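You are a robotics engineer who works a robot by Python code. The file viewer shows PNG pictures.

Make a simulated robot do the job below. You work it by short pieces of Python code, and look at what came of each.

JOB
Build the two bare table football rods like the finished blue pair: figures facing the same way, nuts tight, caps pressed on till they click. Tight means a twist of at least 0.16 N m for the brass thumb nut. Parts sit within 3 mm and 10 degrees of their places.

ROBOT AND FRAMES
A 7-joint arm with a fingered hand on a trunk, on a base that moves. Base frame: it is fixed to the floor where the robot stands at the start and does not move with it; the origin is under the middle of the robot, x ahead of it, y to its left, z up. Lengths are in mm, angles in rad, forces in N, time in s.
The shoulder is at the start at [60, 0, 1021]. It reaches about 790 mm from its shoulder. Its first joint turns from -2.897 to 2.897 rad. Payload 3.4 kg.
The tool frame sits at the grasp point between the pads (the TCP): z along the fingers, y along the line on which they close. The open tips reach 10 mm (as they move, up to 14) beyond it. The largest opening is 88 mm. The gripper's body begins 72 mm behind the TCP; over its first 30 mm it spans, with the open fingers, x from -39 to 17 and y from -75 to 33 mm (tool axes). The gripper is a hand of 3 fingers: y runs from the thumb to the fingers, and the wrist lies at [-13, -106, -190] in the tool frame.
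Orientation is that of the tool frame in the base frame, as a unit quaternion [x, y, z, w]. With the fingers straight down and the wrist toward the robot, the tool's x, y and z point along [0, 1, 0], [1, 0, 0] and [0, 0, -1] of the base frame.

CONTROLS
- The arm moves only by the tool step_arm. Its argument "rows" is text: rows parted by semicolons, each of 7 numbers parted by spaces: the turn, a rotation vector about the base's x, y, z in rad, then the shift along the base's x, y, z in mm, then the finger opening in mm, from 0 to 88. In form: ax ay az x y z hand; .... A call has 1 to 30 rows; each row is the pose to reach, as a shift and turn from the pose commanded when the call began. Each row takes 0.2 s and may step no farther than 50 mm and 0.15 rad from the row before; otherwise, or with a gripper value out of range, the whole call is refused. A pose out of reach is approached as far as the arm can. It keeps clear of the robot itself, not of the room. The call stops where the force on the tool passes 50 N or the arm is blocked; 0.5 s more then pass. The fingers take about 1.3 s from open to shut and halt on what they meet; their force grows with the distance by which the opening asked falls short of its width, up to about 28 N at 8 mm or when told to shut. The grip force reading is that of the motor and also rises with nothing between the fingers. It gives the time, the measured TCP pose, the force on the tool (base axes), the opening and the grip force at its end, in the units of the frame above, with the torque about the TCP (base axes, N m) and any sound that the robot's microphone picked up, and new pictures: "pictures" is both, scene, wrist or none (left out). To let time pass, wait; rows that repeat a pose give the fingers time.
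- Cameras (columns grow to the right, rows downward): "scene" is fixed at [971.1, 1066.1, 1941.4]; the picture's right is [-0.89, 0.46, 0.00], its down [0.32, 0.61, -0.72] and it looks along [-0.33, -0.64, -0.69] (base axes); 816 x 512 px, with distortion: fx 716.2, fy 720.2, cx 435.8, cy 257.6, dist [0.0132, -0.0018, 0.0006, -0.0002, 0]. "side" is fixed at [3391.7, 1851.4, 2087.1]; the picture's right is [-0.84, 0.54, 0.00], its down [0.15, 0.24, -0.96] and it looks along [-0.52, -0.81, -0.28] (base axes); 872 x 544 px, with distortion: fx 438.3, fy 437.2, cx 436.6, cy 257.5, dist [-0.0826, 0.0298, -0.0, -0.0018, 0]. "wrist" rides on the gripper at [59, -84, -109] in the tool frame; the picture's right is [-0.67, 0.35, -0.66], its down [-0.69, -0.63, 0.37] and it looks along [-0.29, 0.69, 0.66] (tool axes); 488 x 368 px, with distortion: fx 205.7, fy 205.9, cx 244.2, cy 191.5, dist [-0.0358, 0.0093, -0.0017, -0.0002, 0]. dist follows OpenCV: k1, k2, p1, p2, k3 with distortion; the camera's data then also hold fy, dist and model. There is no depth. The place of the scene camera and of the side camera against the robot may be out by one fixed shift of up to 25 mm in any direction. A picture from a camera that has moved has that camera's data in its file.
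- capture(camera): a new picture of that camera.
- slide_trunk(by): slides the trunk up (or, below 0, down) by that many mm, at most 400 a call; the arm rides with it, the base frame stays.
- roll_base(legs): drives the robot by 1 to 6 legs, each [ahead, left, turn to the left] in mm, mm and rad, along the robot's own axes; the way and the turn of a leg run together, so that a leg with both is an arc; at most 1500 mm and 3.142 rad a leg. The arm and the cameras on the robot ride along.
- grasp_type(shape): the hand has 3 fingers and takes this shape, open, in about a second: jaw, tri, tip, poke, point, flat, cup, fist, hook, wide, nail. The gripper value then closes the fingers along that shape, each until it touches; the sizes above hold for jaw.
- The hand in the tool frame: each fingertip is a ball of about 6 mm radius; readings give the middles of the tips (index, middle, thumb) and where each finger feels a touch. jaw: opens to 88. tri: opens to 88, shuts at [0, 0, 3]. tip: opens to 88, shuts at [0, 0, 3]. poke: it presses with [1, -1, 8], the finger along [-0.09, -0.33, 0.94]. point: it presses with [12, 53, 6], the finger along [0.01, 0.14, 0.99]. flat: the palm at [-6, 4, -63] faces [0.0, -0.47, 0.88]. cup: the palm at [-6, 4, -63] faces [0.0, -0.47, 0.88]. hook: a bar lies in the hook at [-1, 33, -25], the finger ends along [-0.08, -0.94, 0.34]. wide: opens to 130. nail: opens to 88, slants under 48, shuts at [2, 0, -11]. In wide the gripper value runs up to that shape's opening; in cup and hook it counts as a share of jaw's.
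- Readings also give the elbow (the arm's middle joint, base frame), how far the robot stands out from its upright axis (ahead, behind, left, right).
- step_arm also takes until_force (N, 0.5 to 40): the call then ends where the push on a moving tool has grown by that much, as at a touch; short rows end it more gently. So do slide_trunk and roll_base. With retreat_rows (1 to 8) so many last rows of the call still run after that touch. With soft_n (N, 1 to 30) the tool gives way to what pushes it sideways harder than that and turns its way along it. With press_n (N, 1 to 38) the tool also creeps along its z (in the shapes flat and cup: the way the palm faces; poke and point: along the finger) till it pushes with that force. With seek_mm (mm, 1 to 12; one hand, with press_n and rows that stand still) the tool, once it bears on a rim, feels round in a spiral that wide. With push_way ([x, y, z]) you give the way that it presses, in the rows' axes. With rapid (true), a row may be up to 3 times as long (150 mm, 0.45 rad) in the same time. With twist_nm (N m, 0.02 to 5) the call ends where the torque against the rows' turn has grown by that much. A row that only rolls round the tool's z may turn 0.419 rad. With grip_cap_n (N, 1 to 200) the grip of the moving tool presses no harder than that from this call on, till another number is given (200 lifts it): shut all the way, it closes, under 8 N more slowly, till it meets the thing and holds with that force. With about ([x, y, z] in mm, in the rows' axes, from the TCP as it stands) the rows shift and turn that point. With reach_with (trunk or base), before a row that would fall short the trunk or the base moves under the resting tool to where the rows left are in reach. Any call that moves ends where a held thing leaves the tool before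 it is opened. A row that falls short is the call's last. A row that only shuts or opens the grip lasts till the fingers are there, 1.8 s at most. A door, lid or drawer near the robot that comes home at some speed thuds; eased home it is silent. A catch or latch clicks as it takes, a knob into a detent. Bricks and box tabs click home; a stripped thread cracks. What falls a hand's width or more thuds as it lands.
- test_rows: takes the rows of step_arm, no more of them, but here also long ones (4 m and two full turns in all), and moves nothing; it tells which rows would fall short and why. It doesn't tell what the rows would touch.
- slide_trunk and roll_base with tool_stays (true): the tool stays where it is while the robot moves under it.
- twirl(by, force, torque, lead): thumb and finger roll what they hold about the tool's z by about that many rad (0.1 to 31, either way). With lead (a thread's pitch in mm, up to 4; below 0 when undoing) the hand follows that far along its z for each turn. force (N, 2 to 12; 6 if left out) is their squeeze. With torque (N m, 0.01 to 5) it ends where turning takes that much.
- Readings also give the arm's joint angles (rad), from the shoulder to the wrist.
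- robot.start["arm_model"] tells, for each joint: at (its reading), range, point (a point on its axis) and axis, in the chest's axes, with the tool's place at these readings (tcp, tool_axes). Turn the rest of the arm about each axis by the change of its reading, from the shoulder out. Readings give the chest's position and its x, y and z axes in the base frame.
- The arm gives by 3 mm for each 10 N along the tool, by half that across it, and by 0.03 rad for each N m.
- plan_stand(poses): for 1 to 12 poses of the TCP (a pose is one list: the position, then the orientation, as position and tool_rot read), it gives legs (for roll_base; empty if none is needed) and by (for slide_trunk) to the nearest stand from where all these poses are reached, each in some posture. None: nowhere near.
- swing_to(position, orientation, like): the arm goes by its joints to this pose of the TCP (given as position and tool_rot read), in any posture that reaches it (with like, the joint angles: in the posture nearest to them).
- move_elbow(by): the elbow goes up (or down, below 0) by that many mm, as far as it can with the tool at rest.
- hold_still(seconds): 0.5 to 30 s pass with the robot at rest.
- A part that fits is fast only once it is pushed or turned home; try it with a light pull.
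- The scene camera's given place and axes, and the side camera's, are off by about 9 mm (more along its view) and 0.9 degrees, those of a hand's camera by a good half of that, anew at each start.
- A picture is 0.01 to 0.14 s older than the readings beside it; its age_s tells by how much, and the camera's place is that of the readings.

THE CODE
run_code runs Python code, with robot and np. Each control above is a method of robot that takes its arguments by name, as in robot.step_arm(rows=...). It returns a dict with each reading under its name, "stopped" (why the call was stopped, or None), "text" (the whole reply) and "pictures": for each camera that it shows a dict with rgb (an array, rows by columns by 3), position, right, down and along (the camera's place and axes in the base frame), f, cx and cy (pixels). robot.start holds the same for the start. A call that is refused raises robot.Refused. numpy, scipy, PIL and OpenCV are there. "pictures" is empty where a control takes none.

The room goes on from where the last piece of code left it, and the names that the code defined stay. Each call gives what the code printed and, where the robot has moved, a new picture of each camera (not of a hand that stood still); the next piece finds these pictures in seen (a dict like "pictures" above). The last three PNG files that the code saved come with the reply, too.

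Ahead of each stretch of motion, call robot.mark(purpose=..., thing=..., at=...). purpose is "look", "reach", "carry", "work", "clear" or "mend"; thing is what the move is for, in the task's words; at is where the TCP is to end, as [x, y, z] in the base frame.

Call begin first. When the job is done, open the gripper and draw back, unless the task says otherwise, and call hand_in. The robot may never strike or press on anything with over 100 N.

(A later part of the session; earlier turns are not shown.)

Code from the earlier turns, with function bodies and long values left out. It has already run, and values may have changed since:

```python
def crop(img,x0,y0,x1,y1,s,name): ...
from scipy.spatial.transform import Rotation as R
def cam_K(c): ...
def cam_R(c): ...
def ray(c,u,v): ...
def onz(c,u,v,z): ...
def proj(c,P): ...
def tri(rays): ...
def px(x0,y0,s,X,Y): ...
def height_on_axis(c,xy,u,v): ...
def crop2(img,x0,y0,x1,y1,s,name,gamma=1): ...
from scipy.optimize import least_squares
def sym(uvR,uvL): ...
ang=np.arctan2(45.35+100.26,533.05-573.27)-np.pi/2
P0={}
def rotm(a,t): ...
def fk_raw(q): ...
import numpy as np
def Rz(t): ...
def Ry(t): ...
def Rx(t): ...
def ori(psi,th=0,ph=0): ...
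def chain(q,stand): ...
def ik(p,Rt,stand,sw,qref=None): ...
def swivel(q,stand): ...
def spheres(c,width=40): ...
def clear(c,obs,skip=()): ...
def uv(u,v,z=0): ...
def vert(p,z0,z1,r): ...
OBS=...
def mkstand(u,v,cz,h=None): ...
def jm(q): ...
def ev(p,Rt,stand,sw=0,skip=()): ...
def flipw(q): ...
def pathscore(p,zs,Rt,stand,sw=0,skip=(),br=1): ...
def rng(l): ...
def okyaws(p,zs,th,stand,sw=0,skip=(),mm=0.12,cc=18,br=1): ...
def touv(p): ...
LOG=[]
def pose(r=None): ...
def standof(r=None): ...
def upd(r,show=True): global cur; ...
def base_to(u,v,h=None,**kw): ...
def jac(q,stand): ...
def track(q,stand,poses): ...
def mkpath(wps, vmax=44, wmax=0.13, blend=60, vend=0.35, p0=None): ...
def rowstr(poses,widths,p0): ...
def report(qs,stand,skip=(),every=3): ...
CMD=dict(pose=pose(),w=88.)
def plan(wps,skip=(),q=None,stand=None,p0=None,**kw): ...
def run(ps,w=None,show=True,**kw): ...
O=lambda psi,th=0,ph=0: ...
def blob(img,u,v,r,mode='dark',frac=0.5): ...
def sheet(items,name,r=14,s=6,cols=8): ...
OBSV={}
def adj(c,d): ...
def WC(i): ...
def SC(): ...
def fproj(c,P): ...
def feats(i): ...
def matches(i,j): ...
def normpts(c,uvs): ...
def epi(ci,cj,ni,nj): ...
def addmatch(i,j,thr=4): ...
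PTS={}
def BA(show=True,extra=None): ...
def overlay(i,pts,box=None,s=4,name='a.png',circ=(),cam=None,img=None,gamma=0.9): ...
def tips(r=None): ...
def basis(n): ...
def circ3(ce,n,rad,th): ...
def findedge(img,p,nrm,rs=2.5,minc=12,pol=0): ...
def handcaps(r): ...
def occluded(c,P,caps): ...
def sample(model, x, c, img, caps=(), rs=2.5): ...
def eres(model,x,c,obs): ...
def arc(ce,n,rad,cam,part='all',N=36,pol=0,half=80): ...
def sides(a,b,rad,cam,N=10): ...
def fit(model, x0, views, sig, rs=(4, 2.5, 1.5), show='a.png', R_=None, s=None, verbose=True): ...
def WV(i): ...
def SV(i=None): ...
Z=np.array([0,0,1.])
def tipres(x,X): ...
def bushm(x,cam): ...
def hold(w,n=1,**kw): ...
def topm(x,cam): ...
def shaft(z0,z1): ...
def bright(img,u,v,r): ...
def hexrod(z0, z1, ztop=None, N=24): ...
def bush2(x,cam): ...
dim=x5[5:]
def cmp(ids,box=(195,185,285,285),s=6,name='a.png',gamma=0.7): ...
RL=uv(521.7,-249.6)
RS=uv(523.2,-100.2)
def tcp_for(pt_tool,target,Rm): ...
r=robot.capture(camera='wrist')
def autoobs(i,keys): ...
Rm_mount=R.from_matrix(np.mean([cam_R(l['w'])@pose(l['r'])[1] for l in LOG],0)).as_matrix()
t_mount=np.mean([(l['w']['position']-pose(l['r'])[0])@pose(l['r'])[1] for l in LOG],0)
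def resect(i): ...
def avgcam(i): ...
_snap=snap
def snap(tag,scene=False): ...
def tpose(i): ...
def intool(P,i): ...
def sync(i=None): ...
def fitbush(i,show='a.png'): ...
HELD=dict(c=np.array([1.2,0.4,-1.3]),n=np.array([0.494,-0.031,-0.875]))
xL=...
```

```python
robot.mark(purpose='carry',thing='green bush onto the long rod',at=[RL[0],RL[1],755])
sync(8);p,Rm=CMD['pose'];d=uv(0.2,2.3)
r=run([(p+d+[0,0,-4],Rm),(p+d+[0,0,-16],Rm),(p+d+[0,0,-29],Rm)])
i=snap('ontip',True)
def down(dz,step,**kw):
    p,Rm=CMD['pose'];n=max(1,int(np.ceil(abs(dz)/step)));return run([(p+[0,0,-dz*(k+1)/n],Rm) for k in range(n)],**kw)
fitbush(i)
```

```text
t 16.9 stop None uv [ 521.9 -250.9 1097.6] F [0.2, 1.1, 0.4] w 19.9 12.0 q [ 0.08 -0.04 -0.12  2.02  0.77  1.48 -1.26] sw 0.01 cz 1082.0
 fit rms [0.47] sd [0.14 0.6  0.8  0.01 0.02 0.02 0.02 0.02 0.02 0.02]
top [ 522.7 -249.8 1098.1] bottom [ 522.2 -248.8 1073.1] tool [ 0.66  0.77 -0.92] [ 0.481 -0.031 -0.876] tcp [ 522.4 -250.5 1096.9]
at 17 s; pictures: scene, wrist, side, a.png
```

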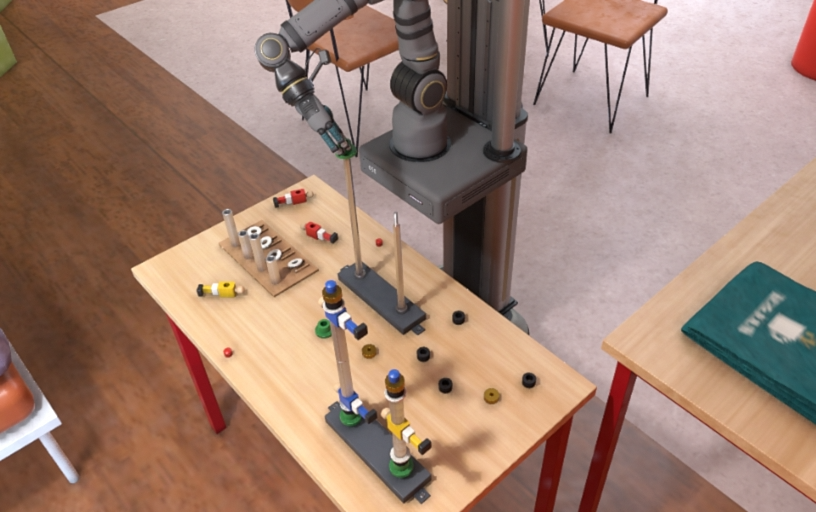

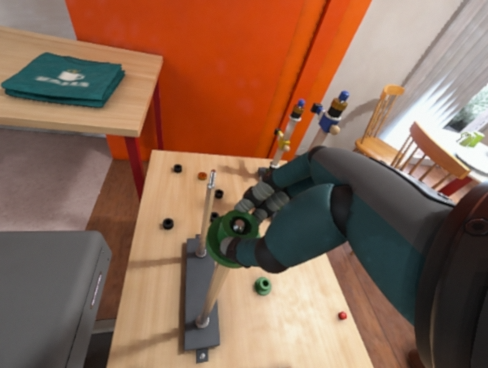

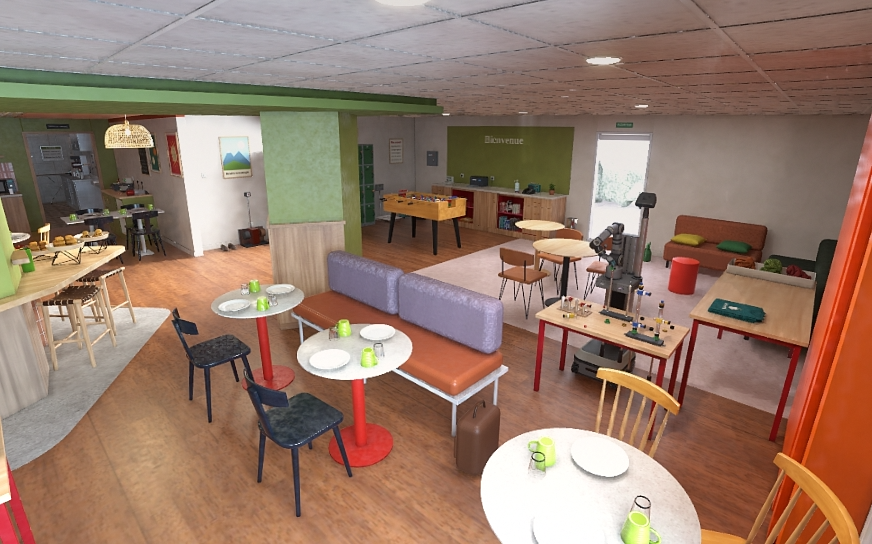

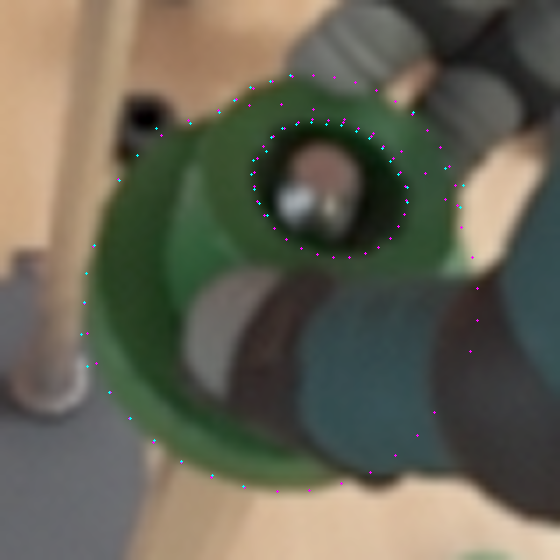

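```python
r=down(36,6,until_force=6,soft_n=2);print(r['text'][:700]);i=snap('onshaft');fitbush(i)
```

```text
t 18.8 stop None uv [ 522.3 -250.1 1061.6] F [0.4, 0.2, 1.2] w 19.9 11.6 q [ 0.08  0.01 -0.12  2.08  0.79  1.4  -1.35] sw -0.0 cz 1082.0
t: 18.8
position: [570.0, -102.0, 1061.6]
tool_rot: [0.123, 0.956, 0.031, -0.264]
force: [0.4, 0.2, 1.2]
wrist_torque: [0.0, 0.0, -0.01]
width: 19.9
finger_force: 11.6
shape: jaw
fingertips: [[4.4, 15.5, 3.1], [-9.6, 14.8, 2.9], [0.3, -17.1, 1.9]]
touch: [[5.2, 13.1, 1.9], [-7.7, 11.9, 4.3], [0.5, -12.8, 1.6]]
joint angles: [0.084, 0.009, -0.117, 2.084, 0.787, 1.401, -1.346]
elbow: [363.4, -251.3, 1343.2]
joints allow a turn about the tool's z of: [3.142, -1.571]
trunk travel left (down, up): [-555.0, 35.0]
robot x, y, heading: [268.9, -269.1, 0.269]
stands out: [426.0, 272.0, 277.0, 273.0]
chest position: [268.2, -268.9, 1082.0]
chest axes: [[0.9646, 0.2639, 0.0006], [-0.2639, 0.9646, -0.00
 fit rms [0.3] sd [0.17 0.36 0.47 0.01 0.01 0.02 0.02 0.02 0.02 0.02]
top [ 522.6 -248.8 1062.6] bottom [ 522.9 -248.6 1037.6] tool [ 1.17  1.2  -0.39] [ 0.518 -0.019 -0.855] tcp [ 522.7 -250.2 1061.7]
at 19 s; pictures: scene, wrist, side, a.png
```

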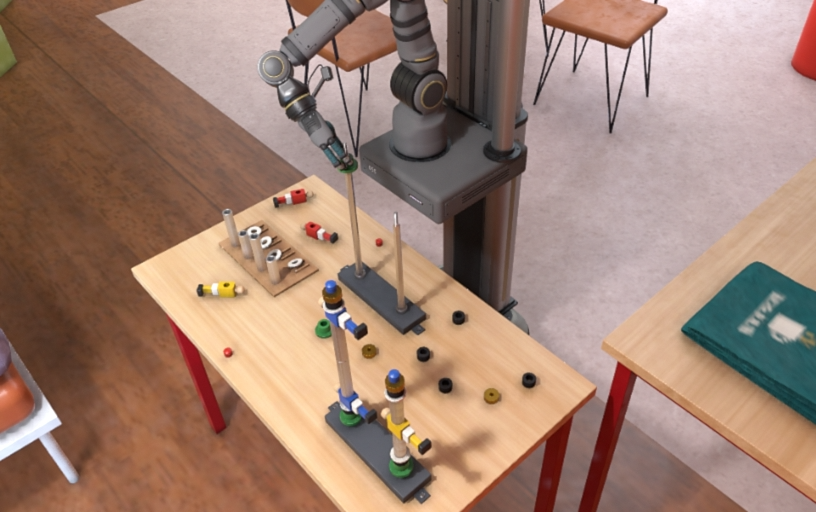

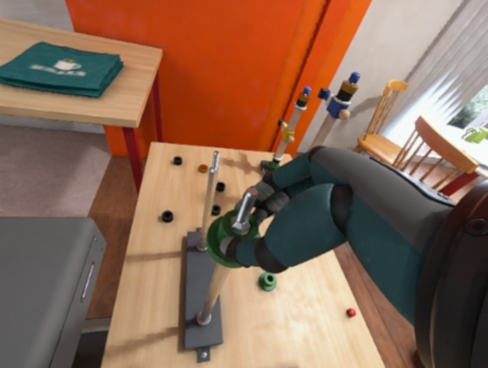

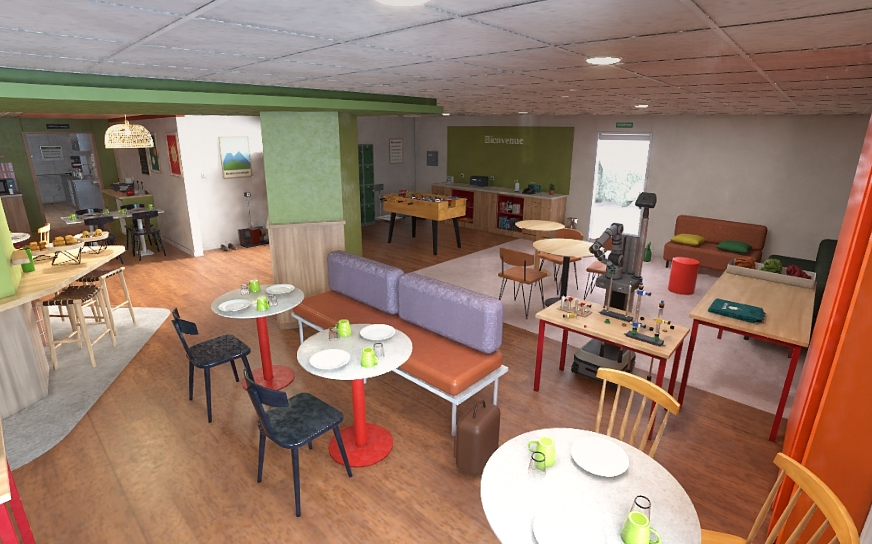

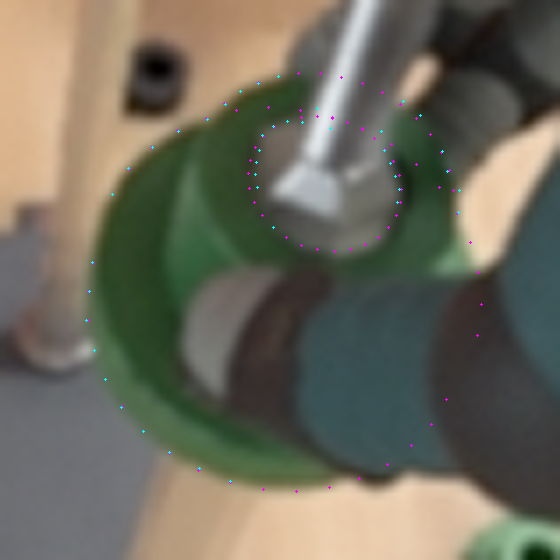

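```python
p,Rm=CMD['pose'];dR=O(60,34)@O(60,31).T
ps=[(p+[0,0,-10*(k+1)],R.from_rotvec(R.from_matrix(dR).as_rotvec()*min(1,(k+1)/3)).as_matrix()@Rm) for k in range(9)]
r=run(ps,until_force=6,soft_n=2);print(r['text'][:500]);i=snap('pastpalm',True)
crop2(LOG[i]['s']['rgb'],280,110,390,240,7,'a.png',0.8);cmp([i],(180,110,380,290),5,'b.png')
```

```text
t 22.9 stop None uv [ 521.9 -251.2  970.2] F [-1.9, 0.7, 0.0] w 20.0 11.9 q [ 0.1   0.24 -0.11  2.16  0.87  1.25 -1.57] sw -0.03 cz 1082.0
t: 22.9
position: [569.9, -103.2, 970.2]
tool_rot: [0.122, 0.949, 0.037, -0.289]
force: [-1.9, 0.7, 0.0]
wrist_torque: [-0.01, -0.03, 0.01]
width: 20.0
finger_force: 11.9
shape: jaw
fingertips: [[4.4, 15.5, 3.1], [-9.6, 14.8, 2.9], [0.3, -17.1, 1.9]]
touch: [[4.9, 12.4, 3.6], [-7.2, 11.8, 4.4], [0.8, -12.9, 1.7]]
joint angles: [0.101, 0.241, -0.112, 2.162, 0.873, 1.25, -1.574]
elbow: [423.8, -243.8, 1329.5]
joints allow a turn about the tool's z of: [4.014, -2.443]
trunk travel left (down, up):
at 23 s; pictures: scene, wrist, side, a.png, b.png
```

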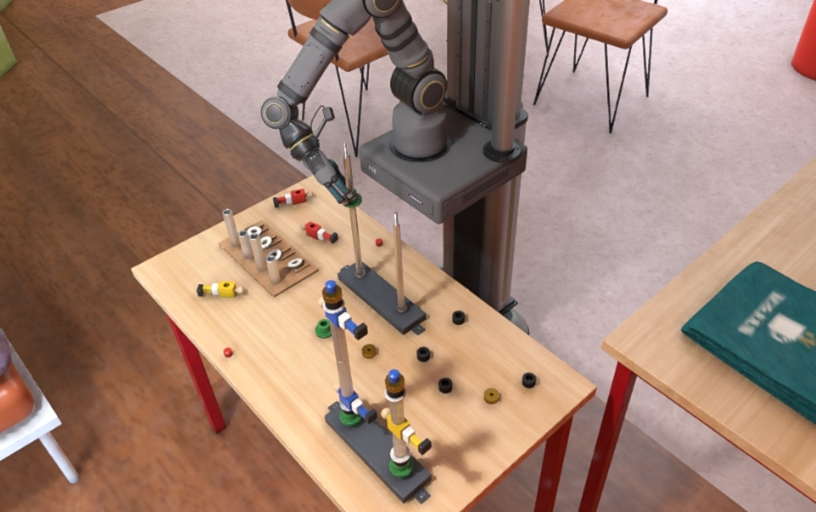

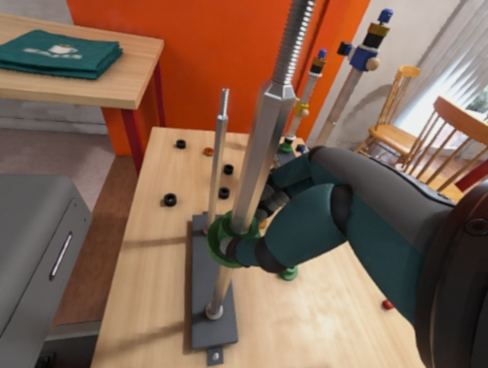

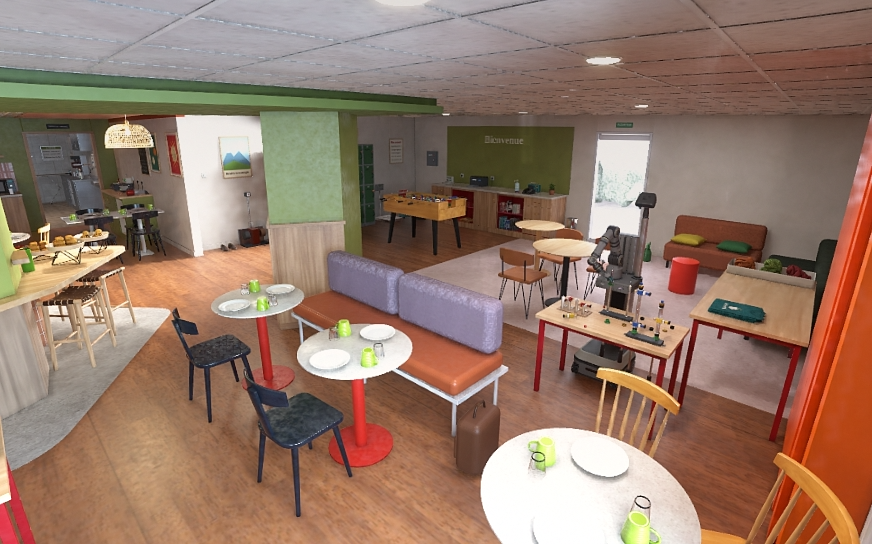

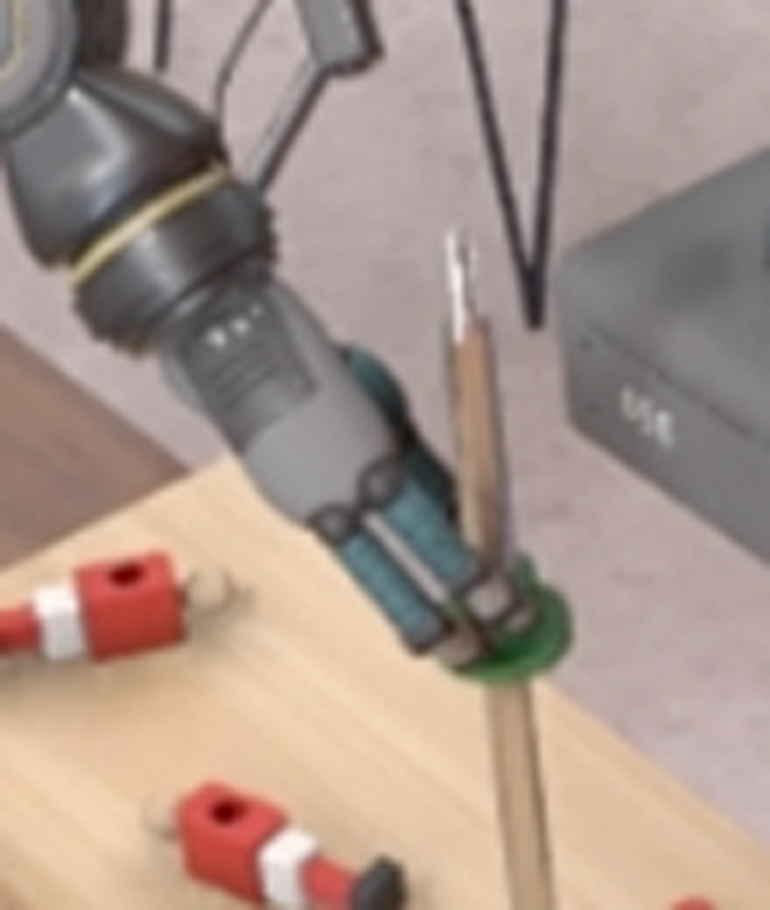

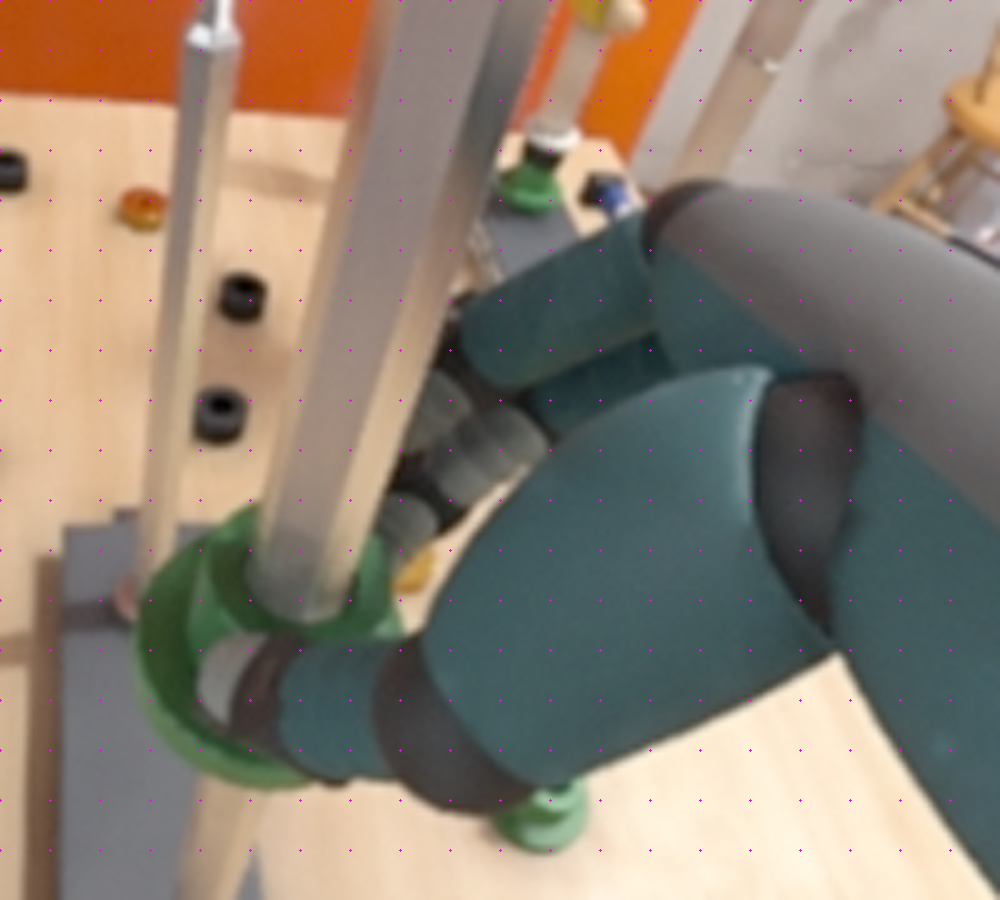

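```python
def collar(x,cam):return [arc(x[:3],Z,x[3],cam,'all',N=30)]
x,_=fit(collar,np.r_[RL[:2],730,13],[WV(0),WV(7),WV(8),SV()],[1,1,5,2],show='a.png');print(touv(x[:3]),x[3])
crop2(LOG[-1]['w']['rgb'],255,0,335,110,9,'b.png',0.9)
p,Rm=CMD['pose'];ps=mkpath([(p+[0,0,775-pose()[0][2]],Rm)],vmax=30,p0=CMD['pose'])
r=run(ps,soft_n=2);print(r['text'][:330])
r=down(32,5,until_force=4,soft_n=2);print(r['text'][:330]);i=snap('seated')
```

```text
fit rms [0.21, 0.57, 0.29, 0.42] sd [0.19 0.17 0.29 0.12]
[ 521.8 -250.   732.6] 13.311564508093838
t 25.0 stop None uv [ 522.3 -251.   775.6] F [-1.3, 0.1, 0.5] w 19.9 11.9 q [ 0.19  0.89 -0.02  2.01  1.08  0.96 -2.03] sw -0.01 cz 1082.1
t: 25.0
position: [570.3, -102.9, 775.6]
tool_rot: [0.12, 0.949, 0.037, -0.29]
force: [-1.3, 0.1, 0.5]
wrist_torque: [0.0, -0.02, -0.03]
width: 19.9
finger_force: 11.9
shape: jaw
fingertips: [[4.4, 15.5, 3.1], [-9.6, 14.8, 2.9], [0.3, -17.1, 1.9]]
touch: [[5.1, 12.6, 3.3], [-7.7, 11.8, 5.3], [0.6, -13.4, 1.9]]
joint angles: [0.1
t 26.7 stop stopped in row 7: the force on the tool changed by as much as was asked; the commanded pose now lies on the row's line, as far along as the tool got uv [ 523.  -249.8  754.8] F [0.4, -1.2, 0.6] w 20.5 11.5 q [ 0.2   0.96 -0.    1.97  1.09  0.93 -2.06] sw -0.0 cz 1081.9
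t: 26.7
position: [570.6, -101.5, 754.8]
tool_rot: [0.121, 0.949, 0.037, -0.289]
force: [0.4, -1.2, 0.6]
wrist_torque: [-0.01, -0.01, 0.02]
width: 20.5
finger_force: 11.5
shape: jaw
fingertips: [[4.4, 15.5, 3.1], [-9.9, 13.5, 3.1], [1.1, -18.3, 2.4]]
touch: [[5.2, 12.3, 2.3], [-7.3, 11.8, 5.1], [1.1, -13.7, 1.3]]
joint angles: [0.204, 0.965, -0.003, 1.972, 1.094, 0.93, -2.058]
elbow: [559.9, -239.
t: 26.7
position: [570.6, -101.5, 754.8]
tool_rot: [0.121, 0.949, 0.037, -0.289]
force: [0.4, -1.2, 0.6]
wrist_torque: [-0.01, -0.01, 0.02]
width: 20.5
finger_force: 11.5
shape: jaw
fingertips: [[4.4, 15.5, 3.1], [-9.9, 13.5, 3.1], [1.1, -18.3, 2.4]]
touch: [[5.2, 12.3, 2.3], [-7.3, 11.8, 5.1], [1.1, -13.7, 1.3]]
joint angles: [
at 27 s; pictures: scene, wrist, side, a.png, b.png
```

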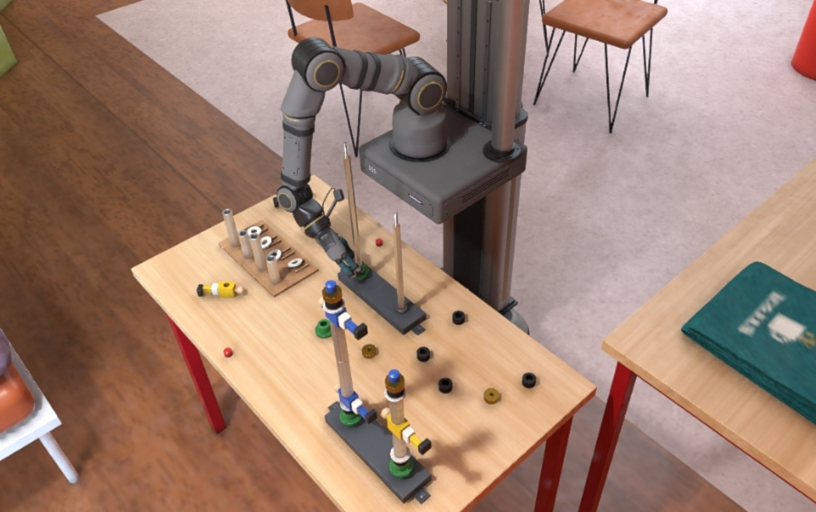

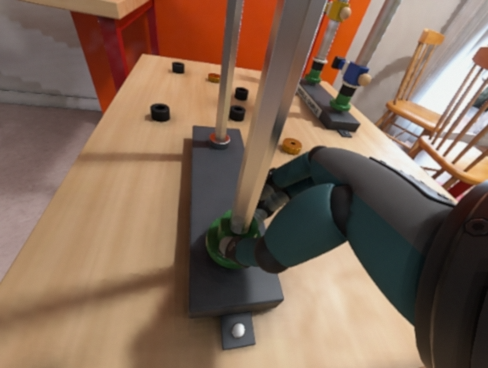

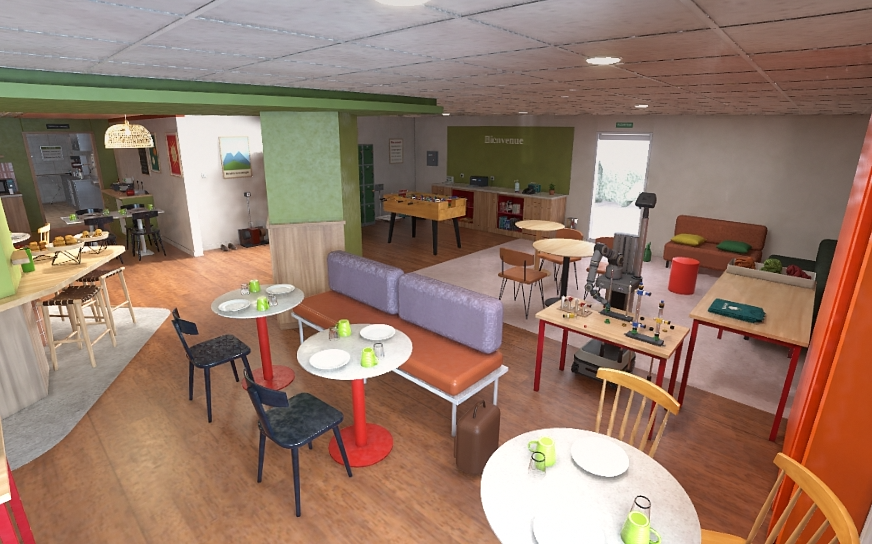

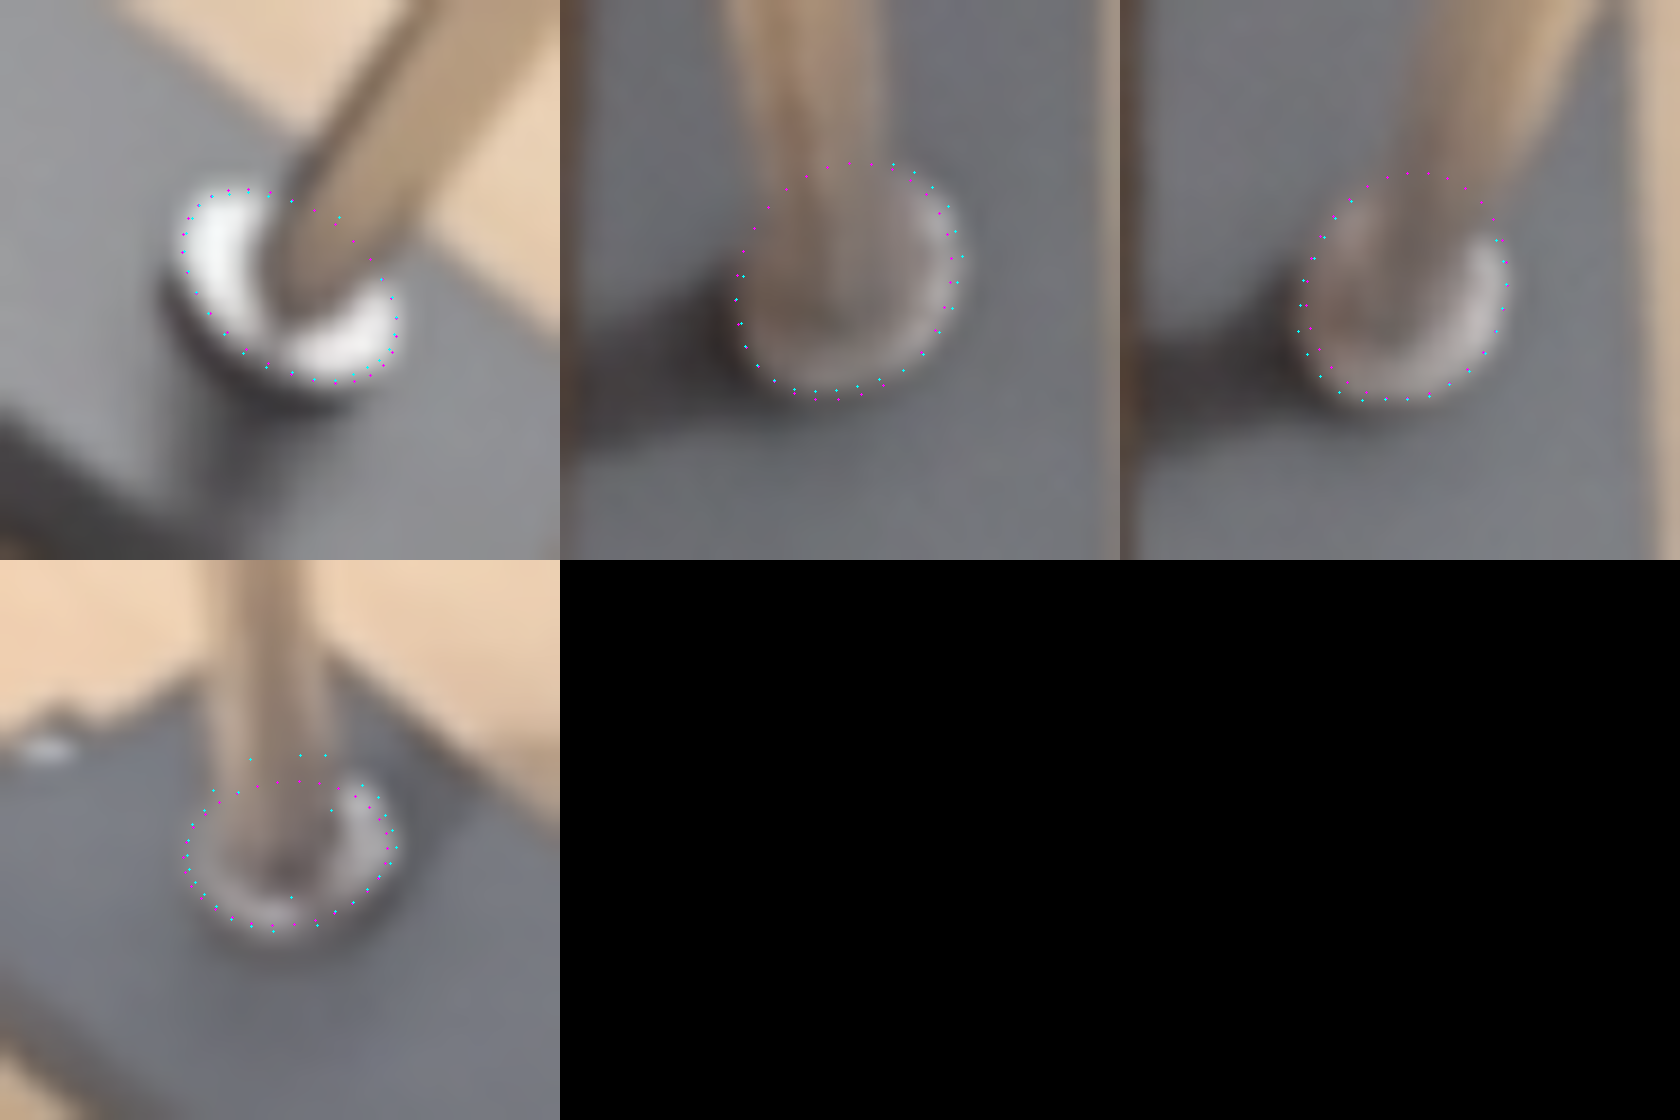

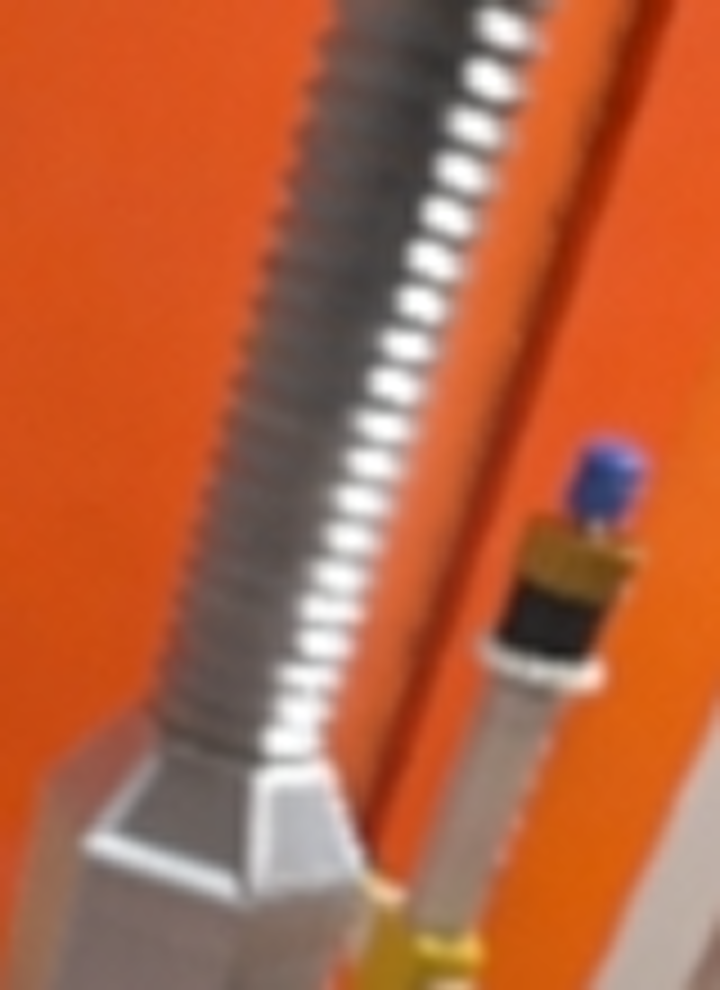

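```python
def xh(psi):return O(psi,0)[:,0]
def yh(psi):return O(psi,0)[:,1]
OBS['L']=vert(RL,730,1092,7.5);OBS['S']=vert(RS,730,1003,7.5)
g=PTS['g1'].copy();print(touv(g))
p,Rm=CMD['pose']
robot.mark(purpose='clear',thing='green bush',at=list(p-35*xh(60)+[0,0,20]))
ps,qs=plan([(p-38*xh(60)+[0,0,22],O(60,35)),(np.r_[g[:2],778]-15*xh(40),O(40,35)),(np.r_[g[:2],748],O(40,35))],blend=30)
ps2,qs2=plan([(np.r_[g[:2],724],O(40,35))],q=qs[-1],p0=ps[-1])
r=hold(46)
robot.mark(purpose='reach',thing='second green bush',at=[g[0],g[1],724])
r=run(ps);i=snap('aboveg1',True)
x,_=fit(bush2,np.r_[g,0,0,dim],[WV(i),WV(7),WV(3),SV()],[2,2,.5,.001,.001]+[.02]*3+[1,1],show='a.png');print(touv(x[:3]),x[3:].round(2),touv(tpose(i)[0]))
```

```text
[ 676.  -187.9  726.3]
 rows 7 minclear (39, 'L', 'hand') at 0 jm 0.65 at 0 min|q6| 0.83 end q [ 0.08  1.15  0.06  1.52  1.29  0.83 -1.64] sw 0.06 maxdq 0.11
 rows 2 minclear (44, 'L', 'fore') at 1 jm 0.83 at 1 min|q6| 0.83 end q [ 0.09  1.23  0.06  1.46  1.3   0.83 -1.67] sw 0.07 maxdq 0.03
t 28.1 stop None uv [ 522.8 -249.6  755. ] F [0.7, 0.4, 0.1] w 45.1 0.1 q [ 0.2   0.96 -0.    1.97  1.09  0.93 -2.06] sw -0.0 cz 1082.0
t 30.2 stop None uv [ 675.7 -188.8  746.6] F [0.4, -0.3, 0.3] w 45.1 0.1 q [ 0.09  1.16  0.06  1.51  1.28  0.84 -1.63] sw 0.06 cz 1082.4
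 fit rms [0.47, 0.59, 0.63, 0.33] sd [0.08 0.1  0.16 0.   0.   0.02 0.02 0.02 0.34 0.4 ]
[ 675.  -187.6  726.2] [-0.    0.    8.05 13.64 22.08 15.96  8.52] [ 676.  -188.7  747.1]
at 30 s; pictures: scene, wrist, side, a.png
```

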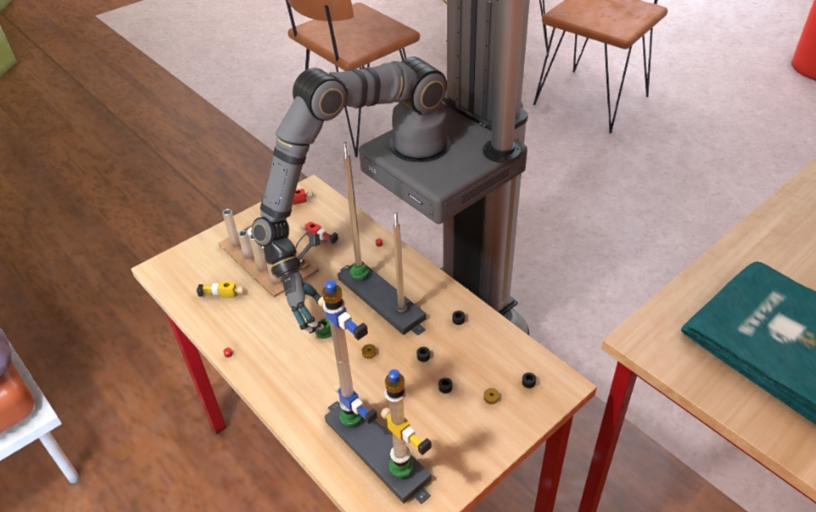

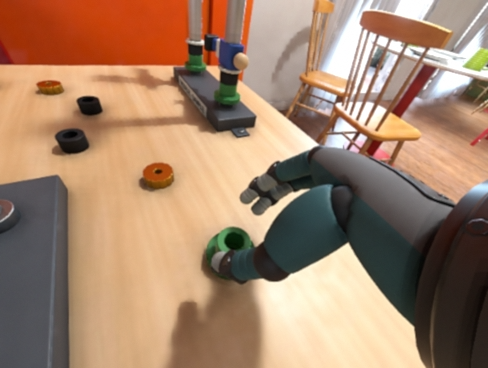

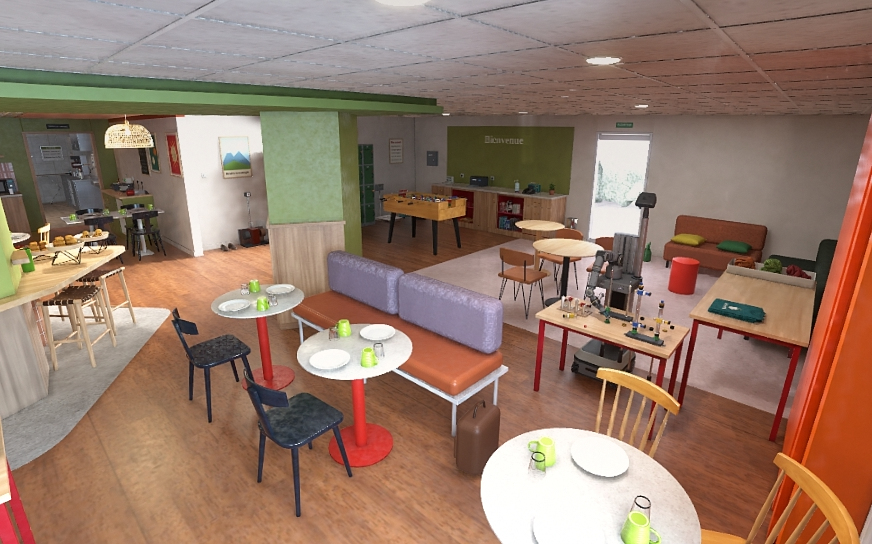

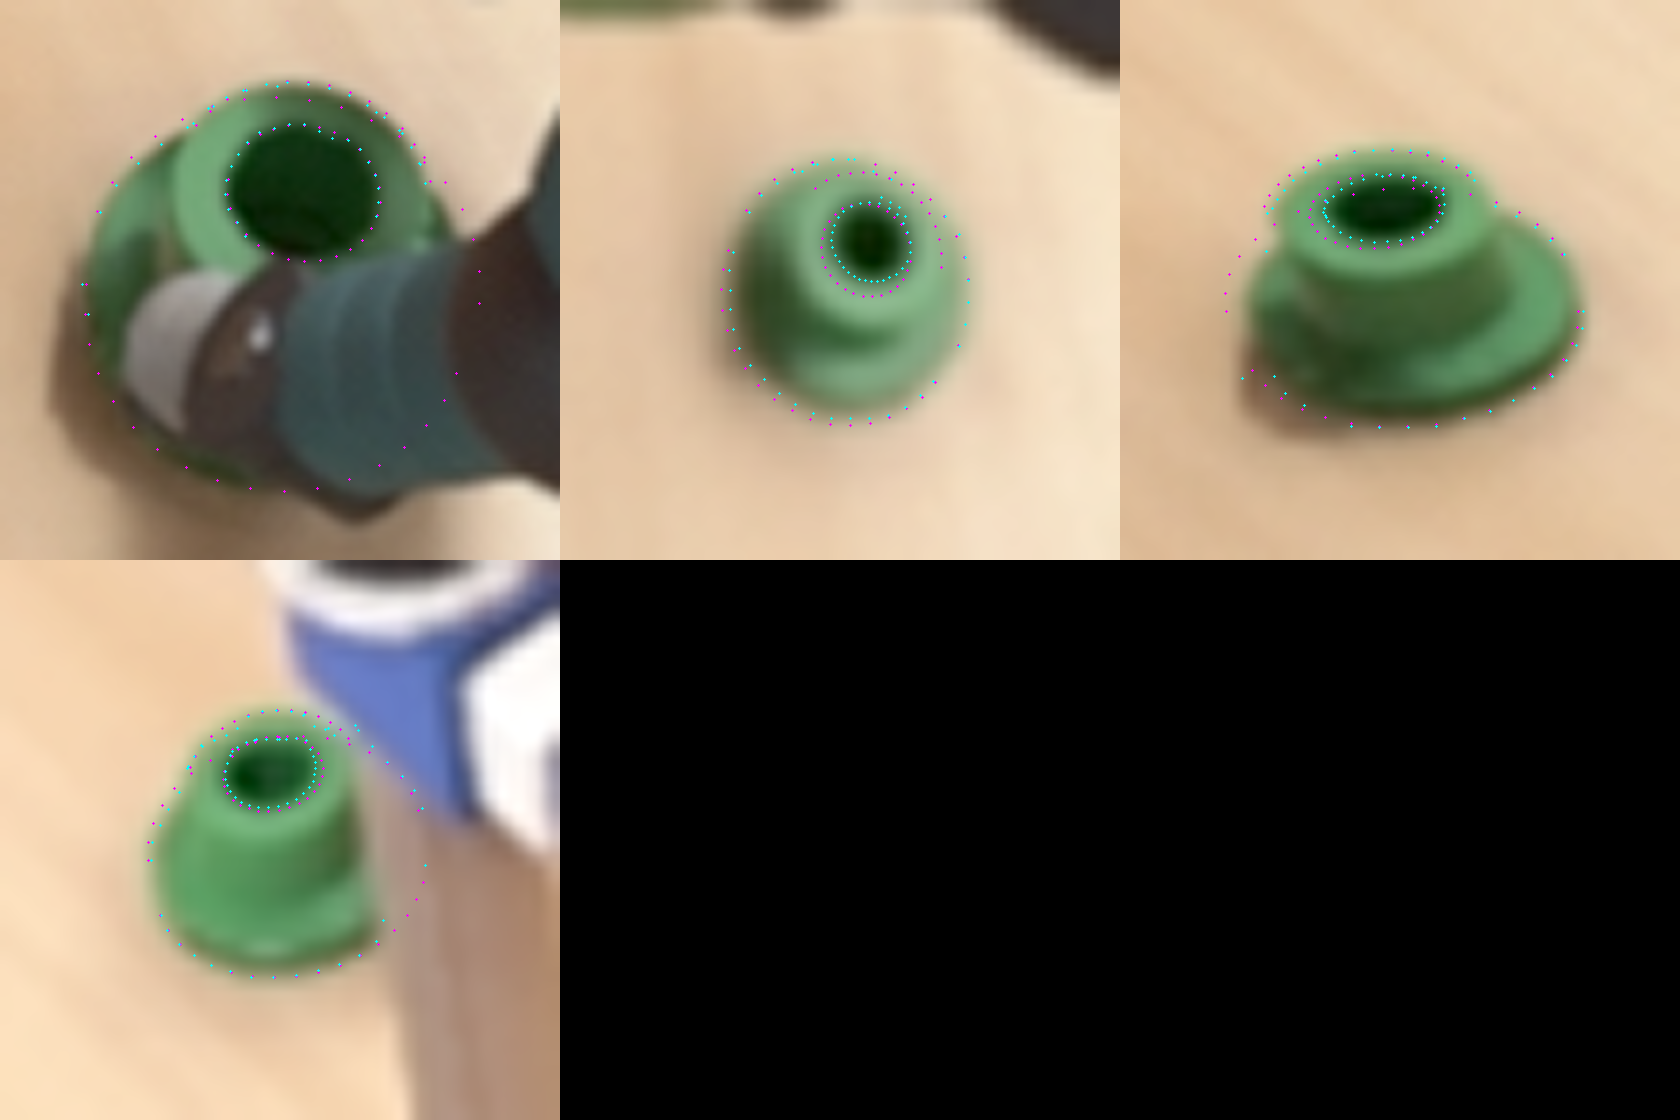

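```python
sync(i)
r=run(mkpath([(uv(675.4,-187.8,724),O(40,35))],vmax=22,p0=CMD['pose']),w=42)
r=hold(0,grip_cap_n=10);print(r['fingertips'],r.get('touch'));i=snap('gripg1')
HELD=dict(c=intool(uv(675.4,-187.8,726.5),i),n=tpose(i)[1].T@Z);fitbush(i)
P0.update(wA=uv(607,-398,716),wD=uv(617,-565,716))
PTS['n2']=onz(SC(),*px(320,130,4,686,1058),713);print(touv(PTS['n2']))
T=[('L',RL,np.linspace(750,1135,6),35),('S',RS,np.linspace(750,1045,5),35),('Ltop',RL,[1080,1140],0),('Stop',RS,[990,1050],0)]
for k in ['b1','b2','b3','b4','r1','r2']:T.append((k,PTS[k],[716,850],35))
for k in ['wA','wD']:T.append((k,P0[k],[716,850],35))
for k in ['tA','tD']:T.append((k,PTS[k],[780,900],35))
for k in ['n1','n2','cap1']:T.append((k,PTS[k],[712,850],0))
for (u,v,cz) in [(70,-250,1082),(80,-200,1082),(50,-300,1082)]:
    stn=mkstand(u,v,cz);print('STAND',u,v,cz)
    for nm,p,zs,th in T:
        sk=('tA','tB','tC','tD') if nm[0]=='t' or nm=='wD' else ()
        print('  ',nm,'+:',rng(okyaws(p,zs,th,stn,skip=sk)),'   -:',rng(okyaws(p,zs,th,stn,skip=sk,br=-1)))
```

```text
t 31.7 stop None uv [ 676.1 -187.7  724.1] F [-0.5, 0.1, 0.0] w 42.1 0.0 q [ 0.09  1.23  0.07  1.46  1.29  0.82 -1.67] sw 0.08 cz 1082.3
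t 33.2 stop None uv [ 674.3 -187.8  724.9] F [-0.5, -0.5, 0.9] w 21.8 9.9 q [ 0.09  1.23  0.07  1.47  1.29  0.82 -1.67] sw 0.08 cz 1082.3
[[5.0, 13.9, 2.8], [-8.3, 15.1, 3.0], [0.2, -20.1, 1.9]] [[5.6, 9.5, 2.9], [-6.9, 10.9, 4.8], [1.2, -16.1, 3.1]]
 fit rms [0.34] sd [0.18 0.49 0.7  0.01 0.01 0.02 0.02 0.02 0.02 0.02]
top [ 673.3 -188.6  724.8] bottom [ 673.4 -188.4  699.8] tool [ 0.24 -1.52  0.3 ] [ 0.568 -0.011 -0.823] tcp [ 674.7 -187.9  724.9]
[537.7 192.7 713. ]
STAND 70 -250 1082
   L +: -15..60    -: -105..-90,-15..60
   S +: 0..0    -: -135..-45,0..0
   Ltop +: -105..105    -: -105..-30,30..105
   Stop +: -105..0,30..150    -: -105..0,45..150
   b1 +: -30..-30    -: -90..-15
   b2 +: -135..-30,15..45    -: -120..-30,15..45
   b3 +: 15..15    -: -60..-30,15..15
   b4 +: 30..60    -: -45..0,30..60
   r1 +: -135..-90,-45..30    -: -135..30
   r2 +: -120..-105,-75..0    -: -150..0
   wA +: -75..-75,-45..0    -: -75..0
   wD +: -45..-30    -: -135..-90,-45..-30
   tA +: -30..0    -: -75..-75,-30..0
   tD +: -120..-120,-45..-30    -: -120..-90,-45..-30
   n1 +: -60..-45    -: -60..-45
   n2 +: 0..15,75..75    -: 0..15,75..75
   cap1 +: 90..105    -: -90..-90,60..105
STAND 80 -200 1082
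   L +: -15..45    -: -105..-90,-15..45
   S +: 0..0    -: -135..-60,0..0
   Ltop +: -120..105    -: -120..-45,15..105
   Stop +: -120..0,30..150    -: -105..-15,30..135
   b1 +: -45..-30    -: -105..-15
   b2 +: -150..-60,30..45,135..150    -: -135..-60,30..45,135..135
   b3 +: 15..15    -: -75..15
   b4 +: 0..0,30..75    -: -75..75
   r1 +: -120..-105,-60..15    -: -135..15
   r2 +: -120..-120,-75..-15    -: -150..-15
   wA +: -45..0    -: -75..0
   wD +: -45..-45    -: -135..-105,-45..-45
   tA +: -30..0    -: -30..0
   tD +: -120..-105,-45..-45    -: -120..-105,-45..-45
   n1 +: -75..-45,75..75    -: -75..-45,75..75
   n2 +: -30..15,75..105    -: -30..15,75..105
   cap1 +: 75..90    -: 45..105
STAND 50 -300 1082
   L +: -15..60    -: -105..-60,0..60
   S +: -    -: -120..-45
   Ltop +: -90..105    -: -90..-30,30..105
   Stop +: -90..15,45..135    -: -90..0,45..135
   b1 +: -    -: -75..-15
   b2 +: -45..-15,30..45    -: -105..45
   b3 +: -45..-45    -: -45..-30
   b4 +: -30..-30,45..45    -: -30..-15,45..45
   r1 +: -120..-90,-45..45    -: -135..45
   r2 +: -120..-105,-60..15    -: -150..15
   wA +: -75..-75,-30..0    -: -75..0
   wD +: -45..-15    -: -135..-90,-45..-15
   tA +: -30..15    -: -75..-75,-30..15
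   tD +: -120..-120,-45..-30    -: -120..-90,-45..-30
   n1 +: -    -: -
   n2 +: -    -: -
   cap1 +: 90..120    -: -90..-75,60..120
at 33 s; pictures: scene, wrist, side, a.png
```

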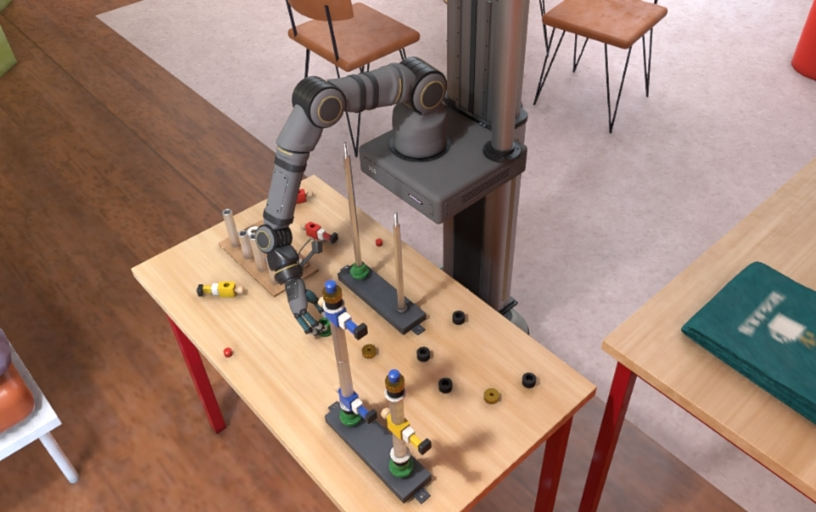

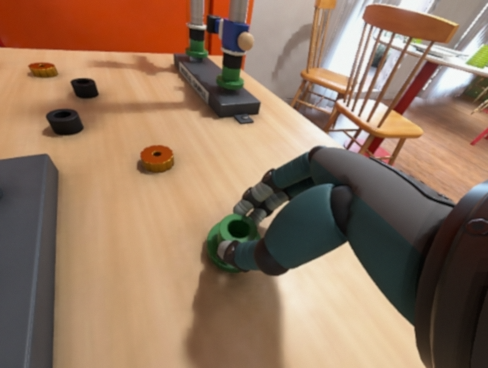

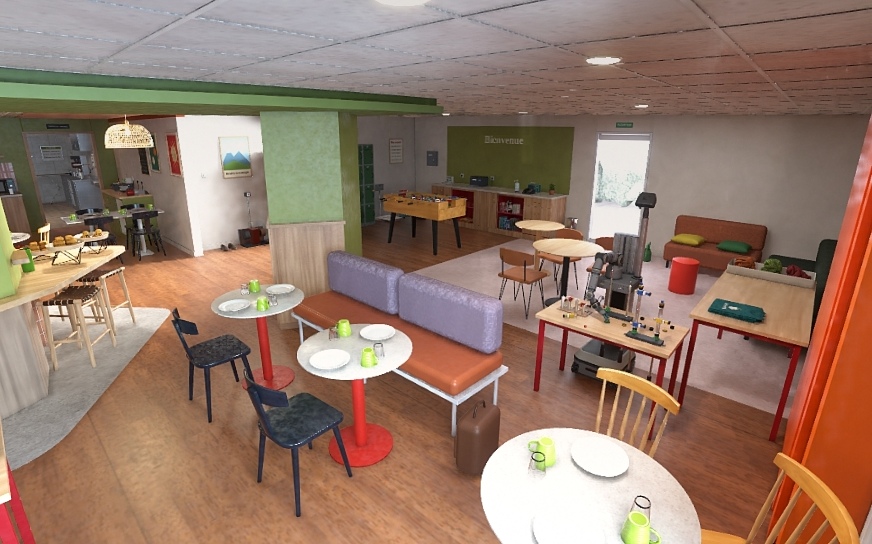

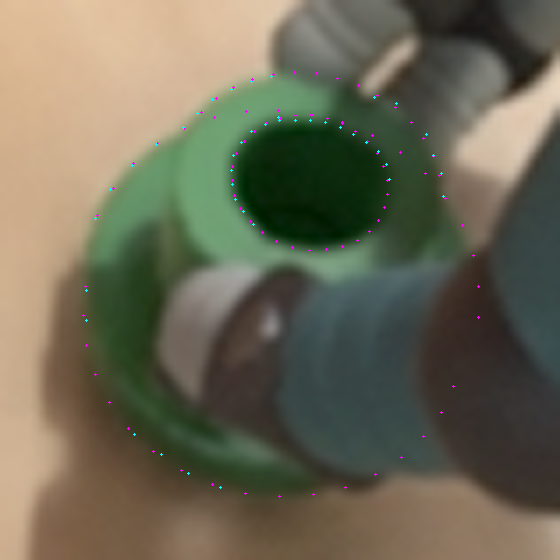

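```python
sync(i);M=(70,-240)
robot.mark(purpose='carry',thing='green bush onto the short rod',at=[RS[0],RS[1],755])
ps,qs=plan([(uv(674,-188,800),O(40,35)),(uv(660,-195,1030),O(32,34)),(uv(642,-205,1090),O(8,33))])
s0=np.array(standof());s1=np.array(mkstand(*M,s0[3]))
print([clear(chain(qs[-1],s0+(s1-s0)*t),OBS) for t in np.linspace(0,1,7)])
c=chain(qs[-1],s1);print(touv(c['p']))
for psi in (0,5):
    ps2,qs2=plan([(RS+[0,0,1040],O(psi,33)),(RS+[0,0,755],O(psi,33))],q=qs[-1],p0=(c['p'],c['R']),stand=s1,vmax=30)
    print(qs2.round(2)[::2])
```

```text
rows 12 minclear (50, 'L', 'fore') at 0 jm 0.46 at 11 min|q6| 0.69 end q [-0.04 -0.09 -0.04  2.11  0.94  0.69 -0.57] sw 0.0 maxdq 0.14
[(81, 'L', 'hand'), (66, 'L', 'hand'), (54, 'L', 'hand'), (48, 'L', 'hand'), (49, 'L', 'hand'), (57, 'L', 'hand'), (70, 'L', 'hand')]
[ 524.1 -113.2 1090. ]
Traceback (most recent call last):
  File "code41", line 9, in <module>
    ps2,qs2=plan([(RS+[0,0,1040],O(psi,33)),(RS+[0,0,755],O(psi,33))],q=qs[-1],p0=(c['p'],c['R']),stand=s1,vmax=30)
            ~~~~^^^^^^^^^^^^^^^^^^^^^^^^^^^^^^^^^^^^^^^^^^^^^^^^^^^^^^^^^^^^^^^^^^^^^^^^^^^^^^^^^^^^^^^^^^^^^^^^^^^
  File "code15", line 53, in plan
    ps=mkpath(wps,p0=p0 or CMD['pose'],**kw);stand=stand or standof()
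                                                   ^^^^^^^^^^^^^^^^^^
ValueError: The truth value of an array with more than one element is ambiguous. Use a.any() or a.all()
at 33 s; pictures: none, as the robot has not moved
```

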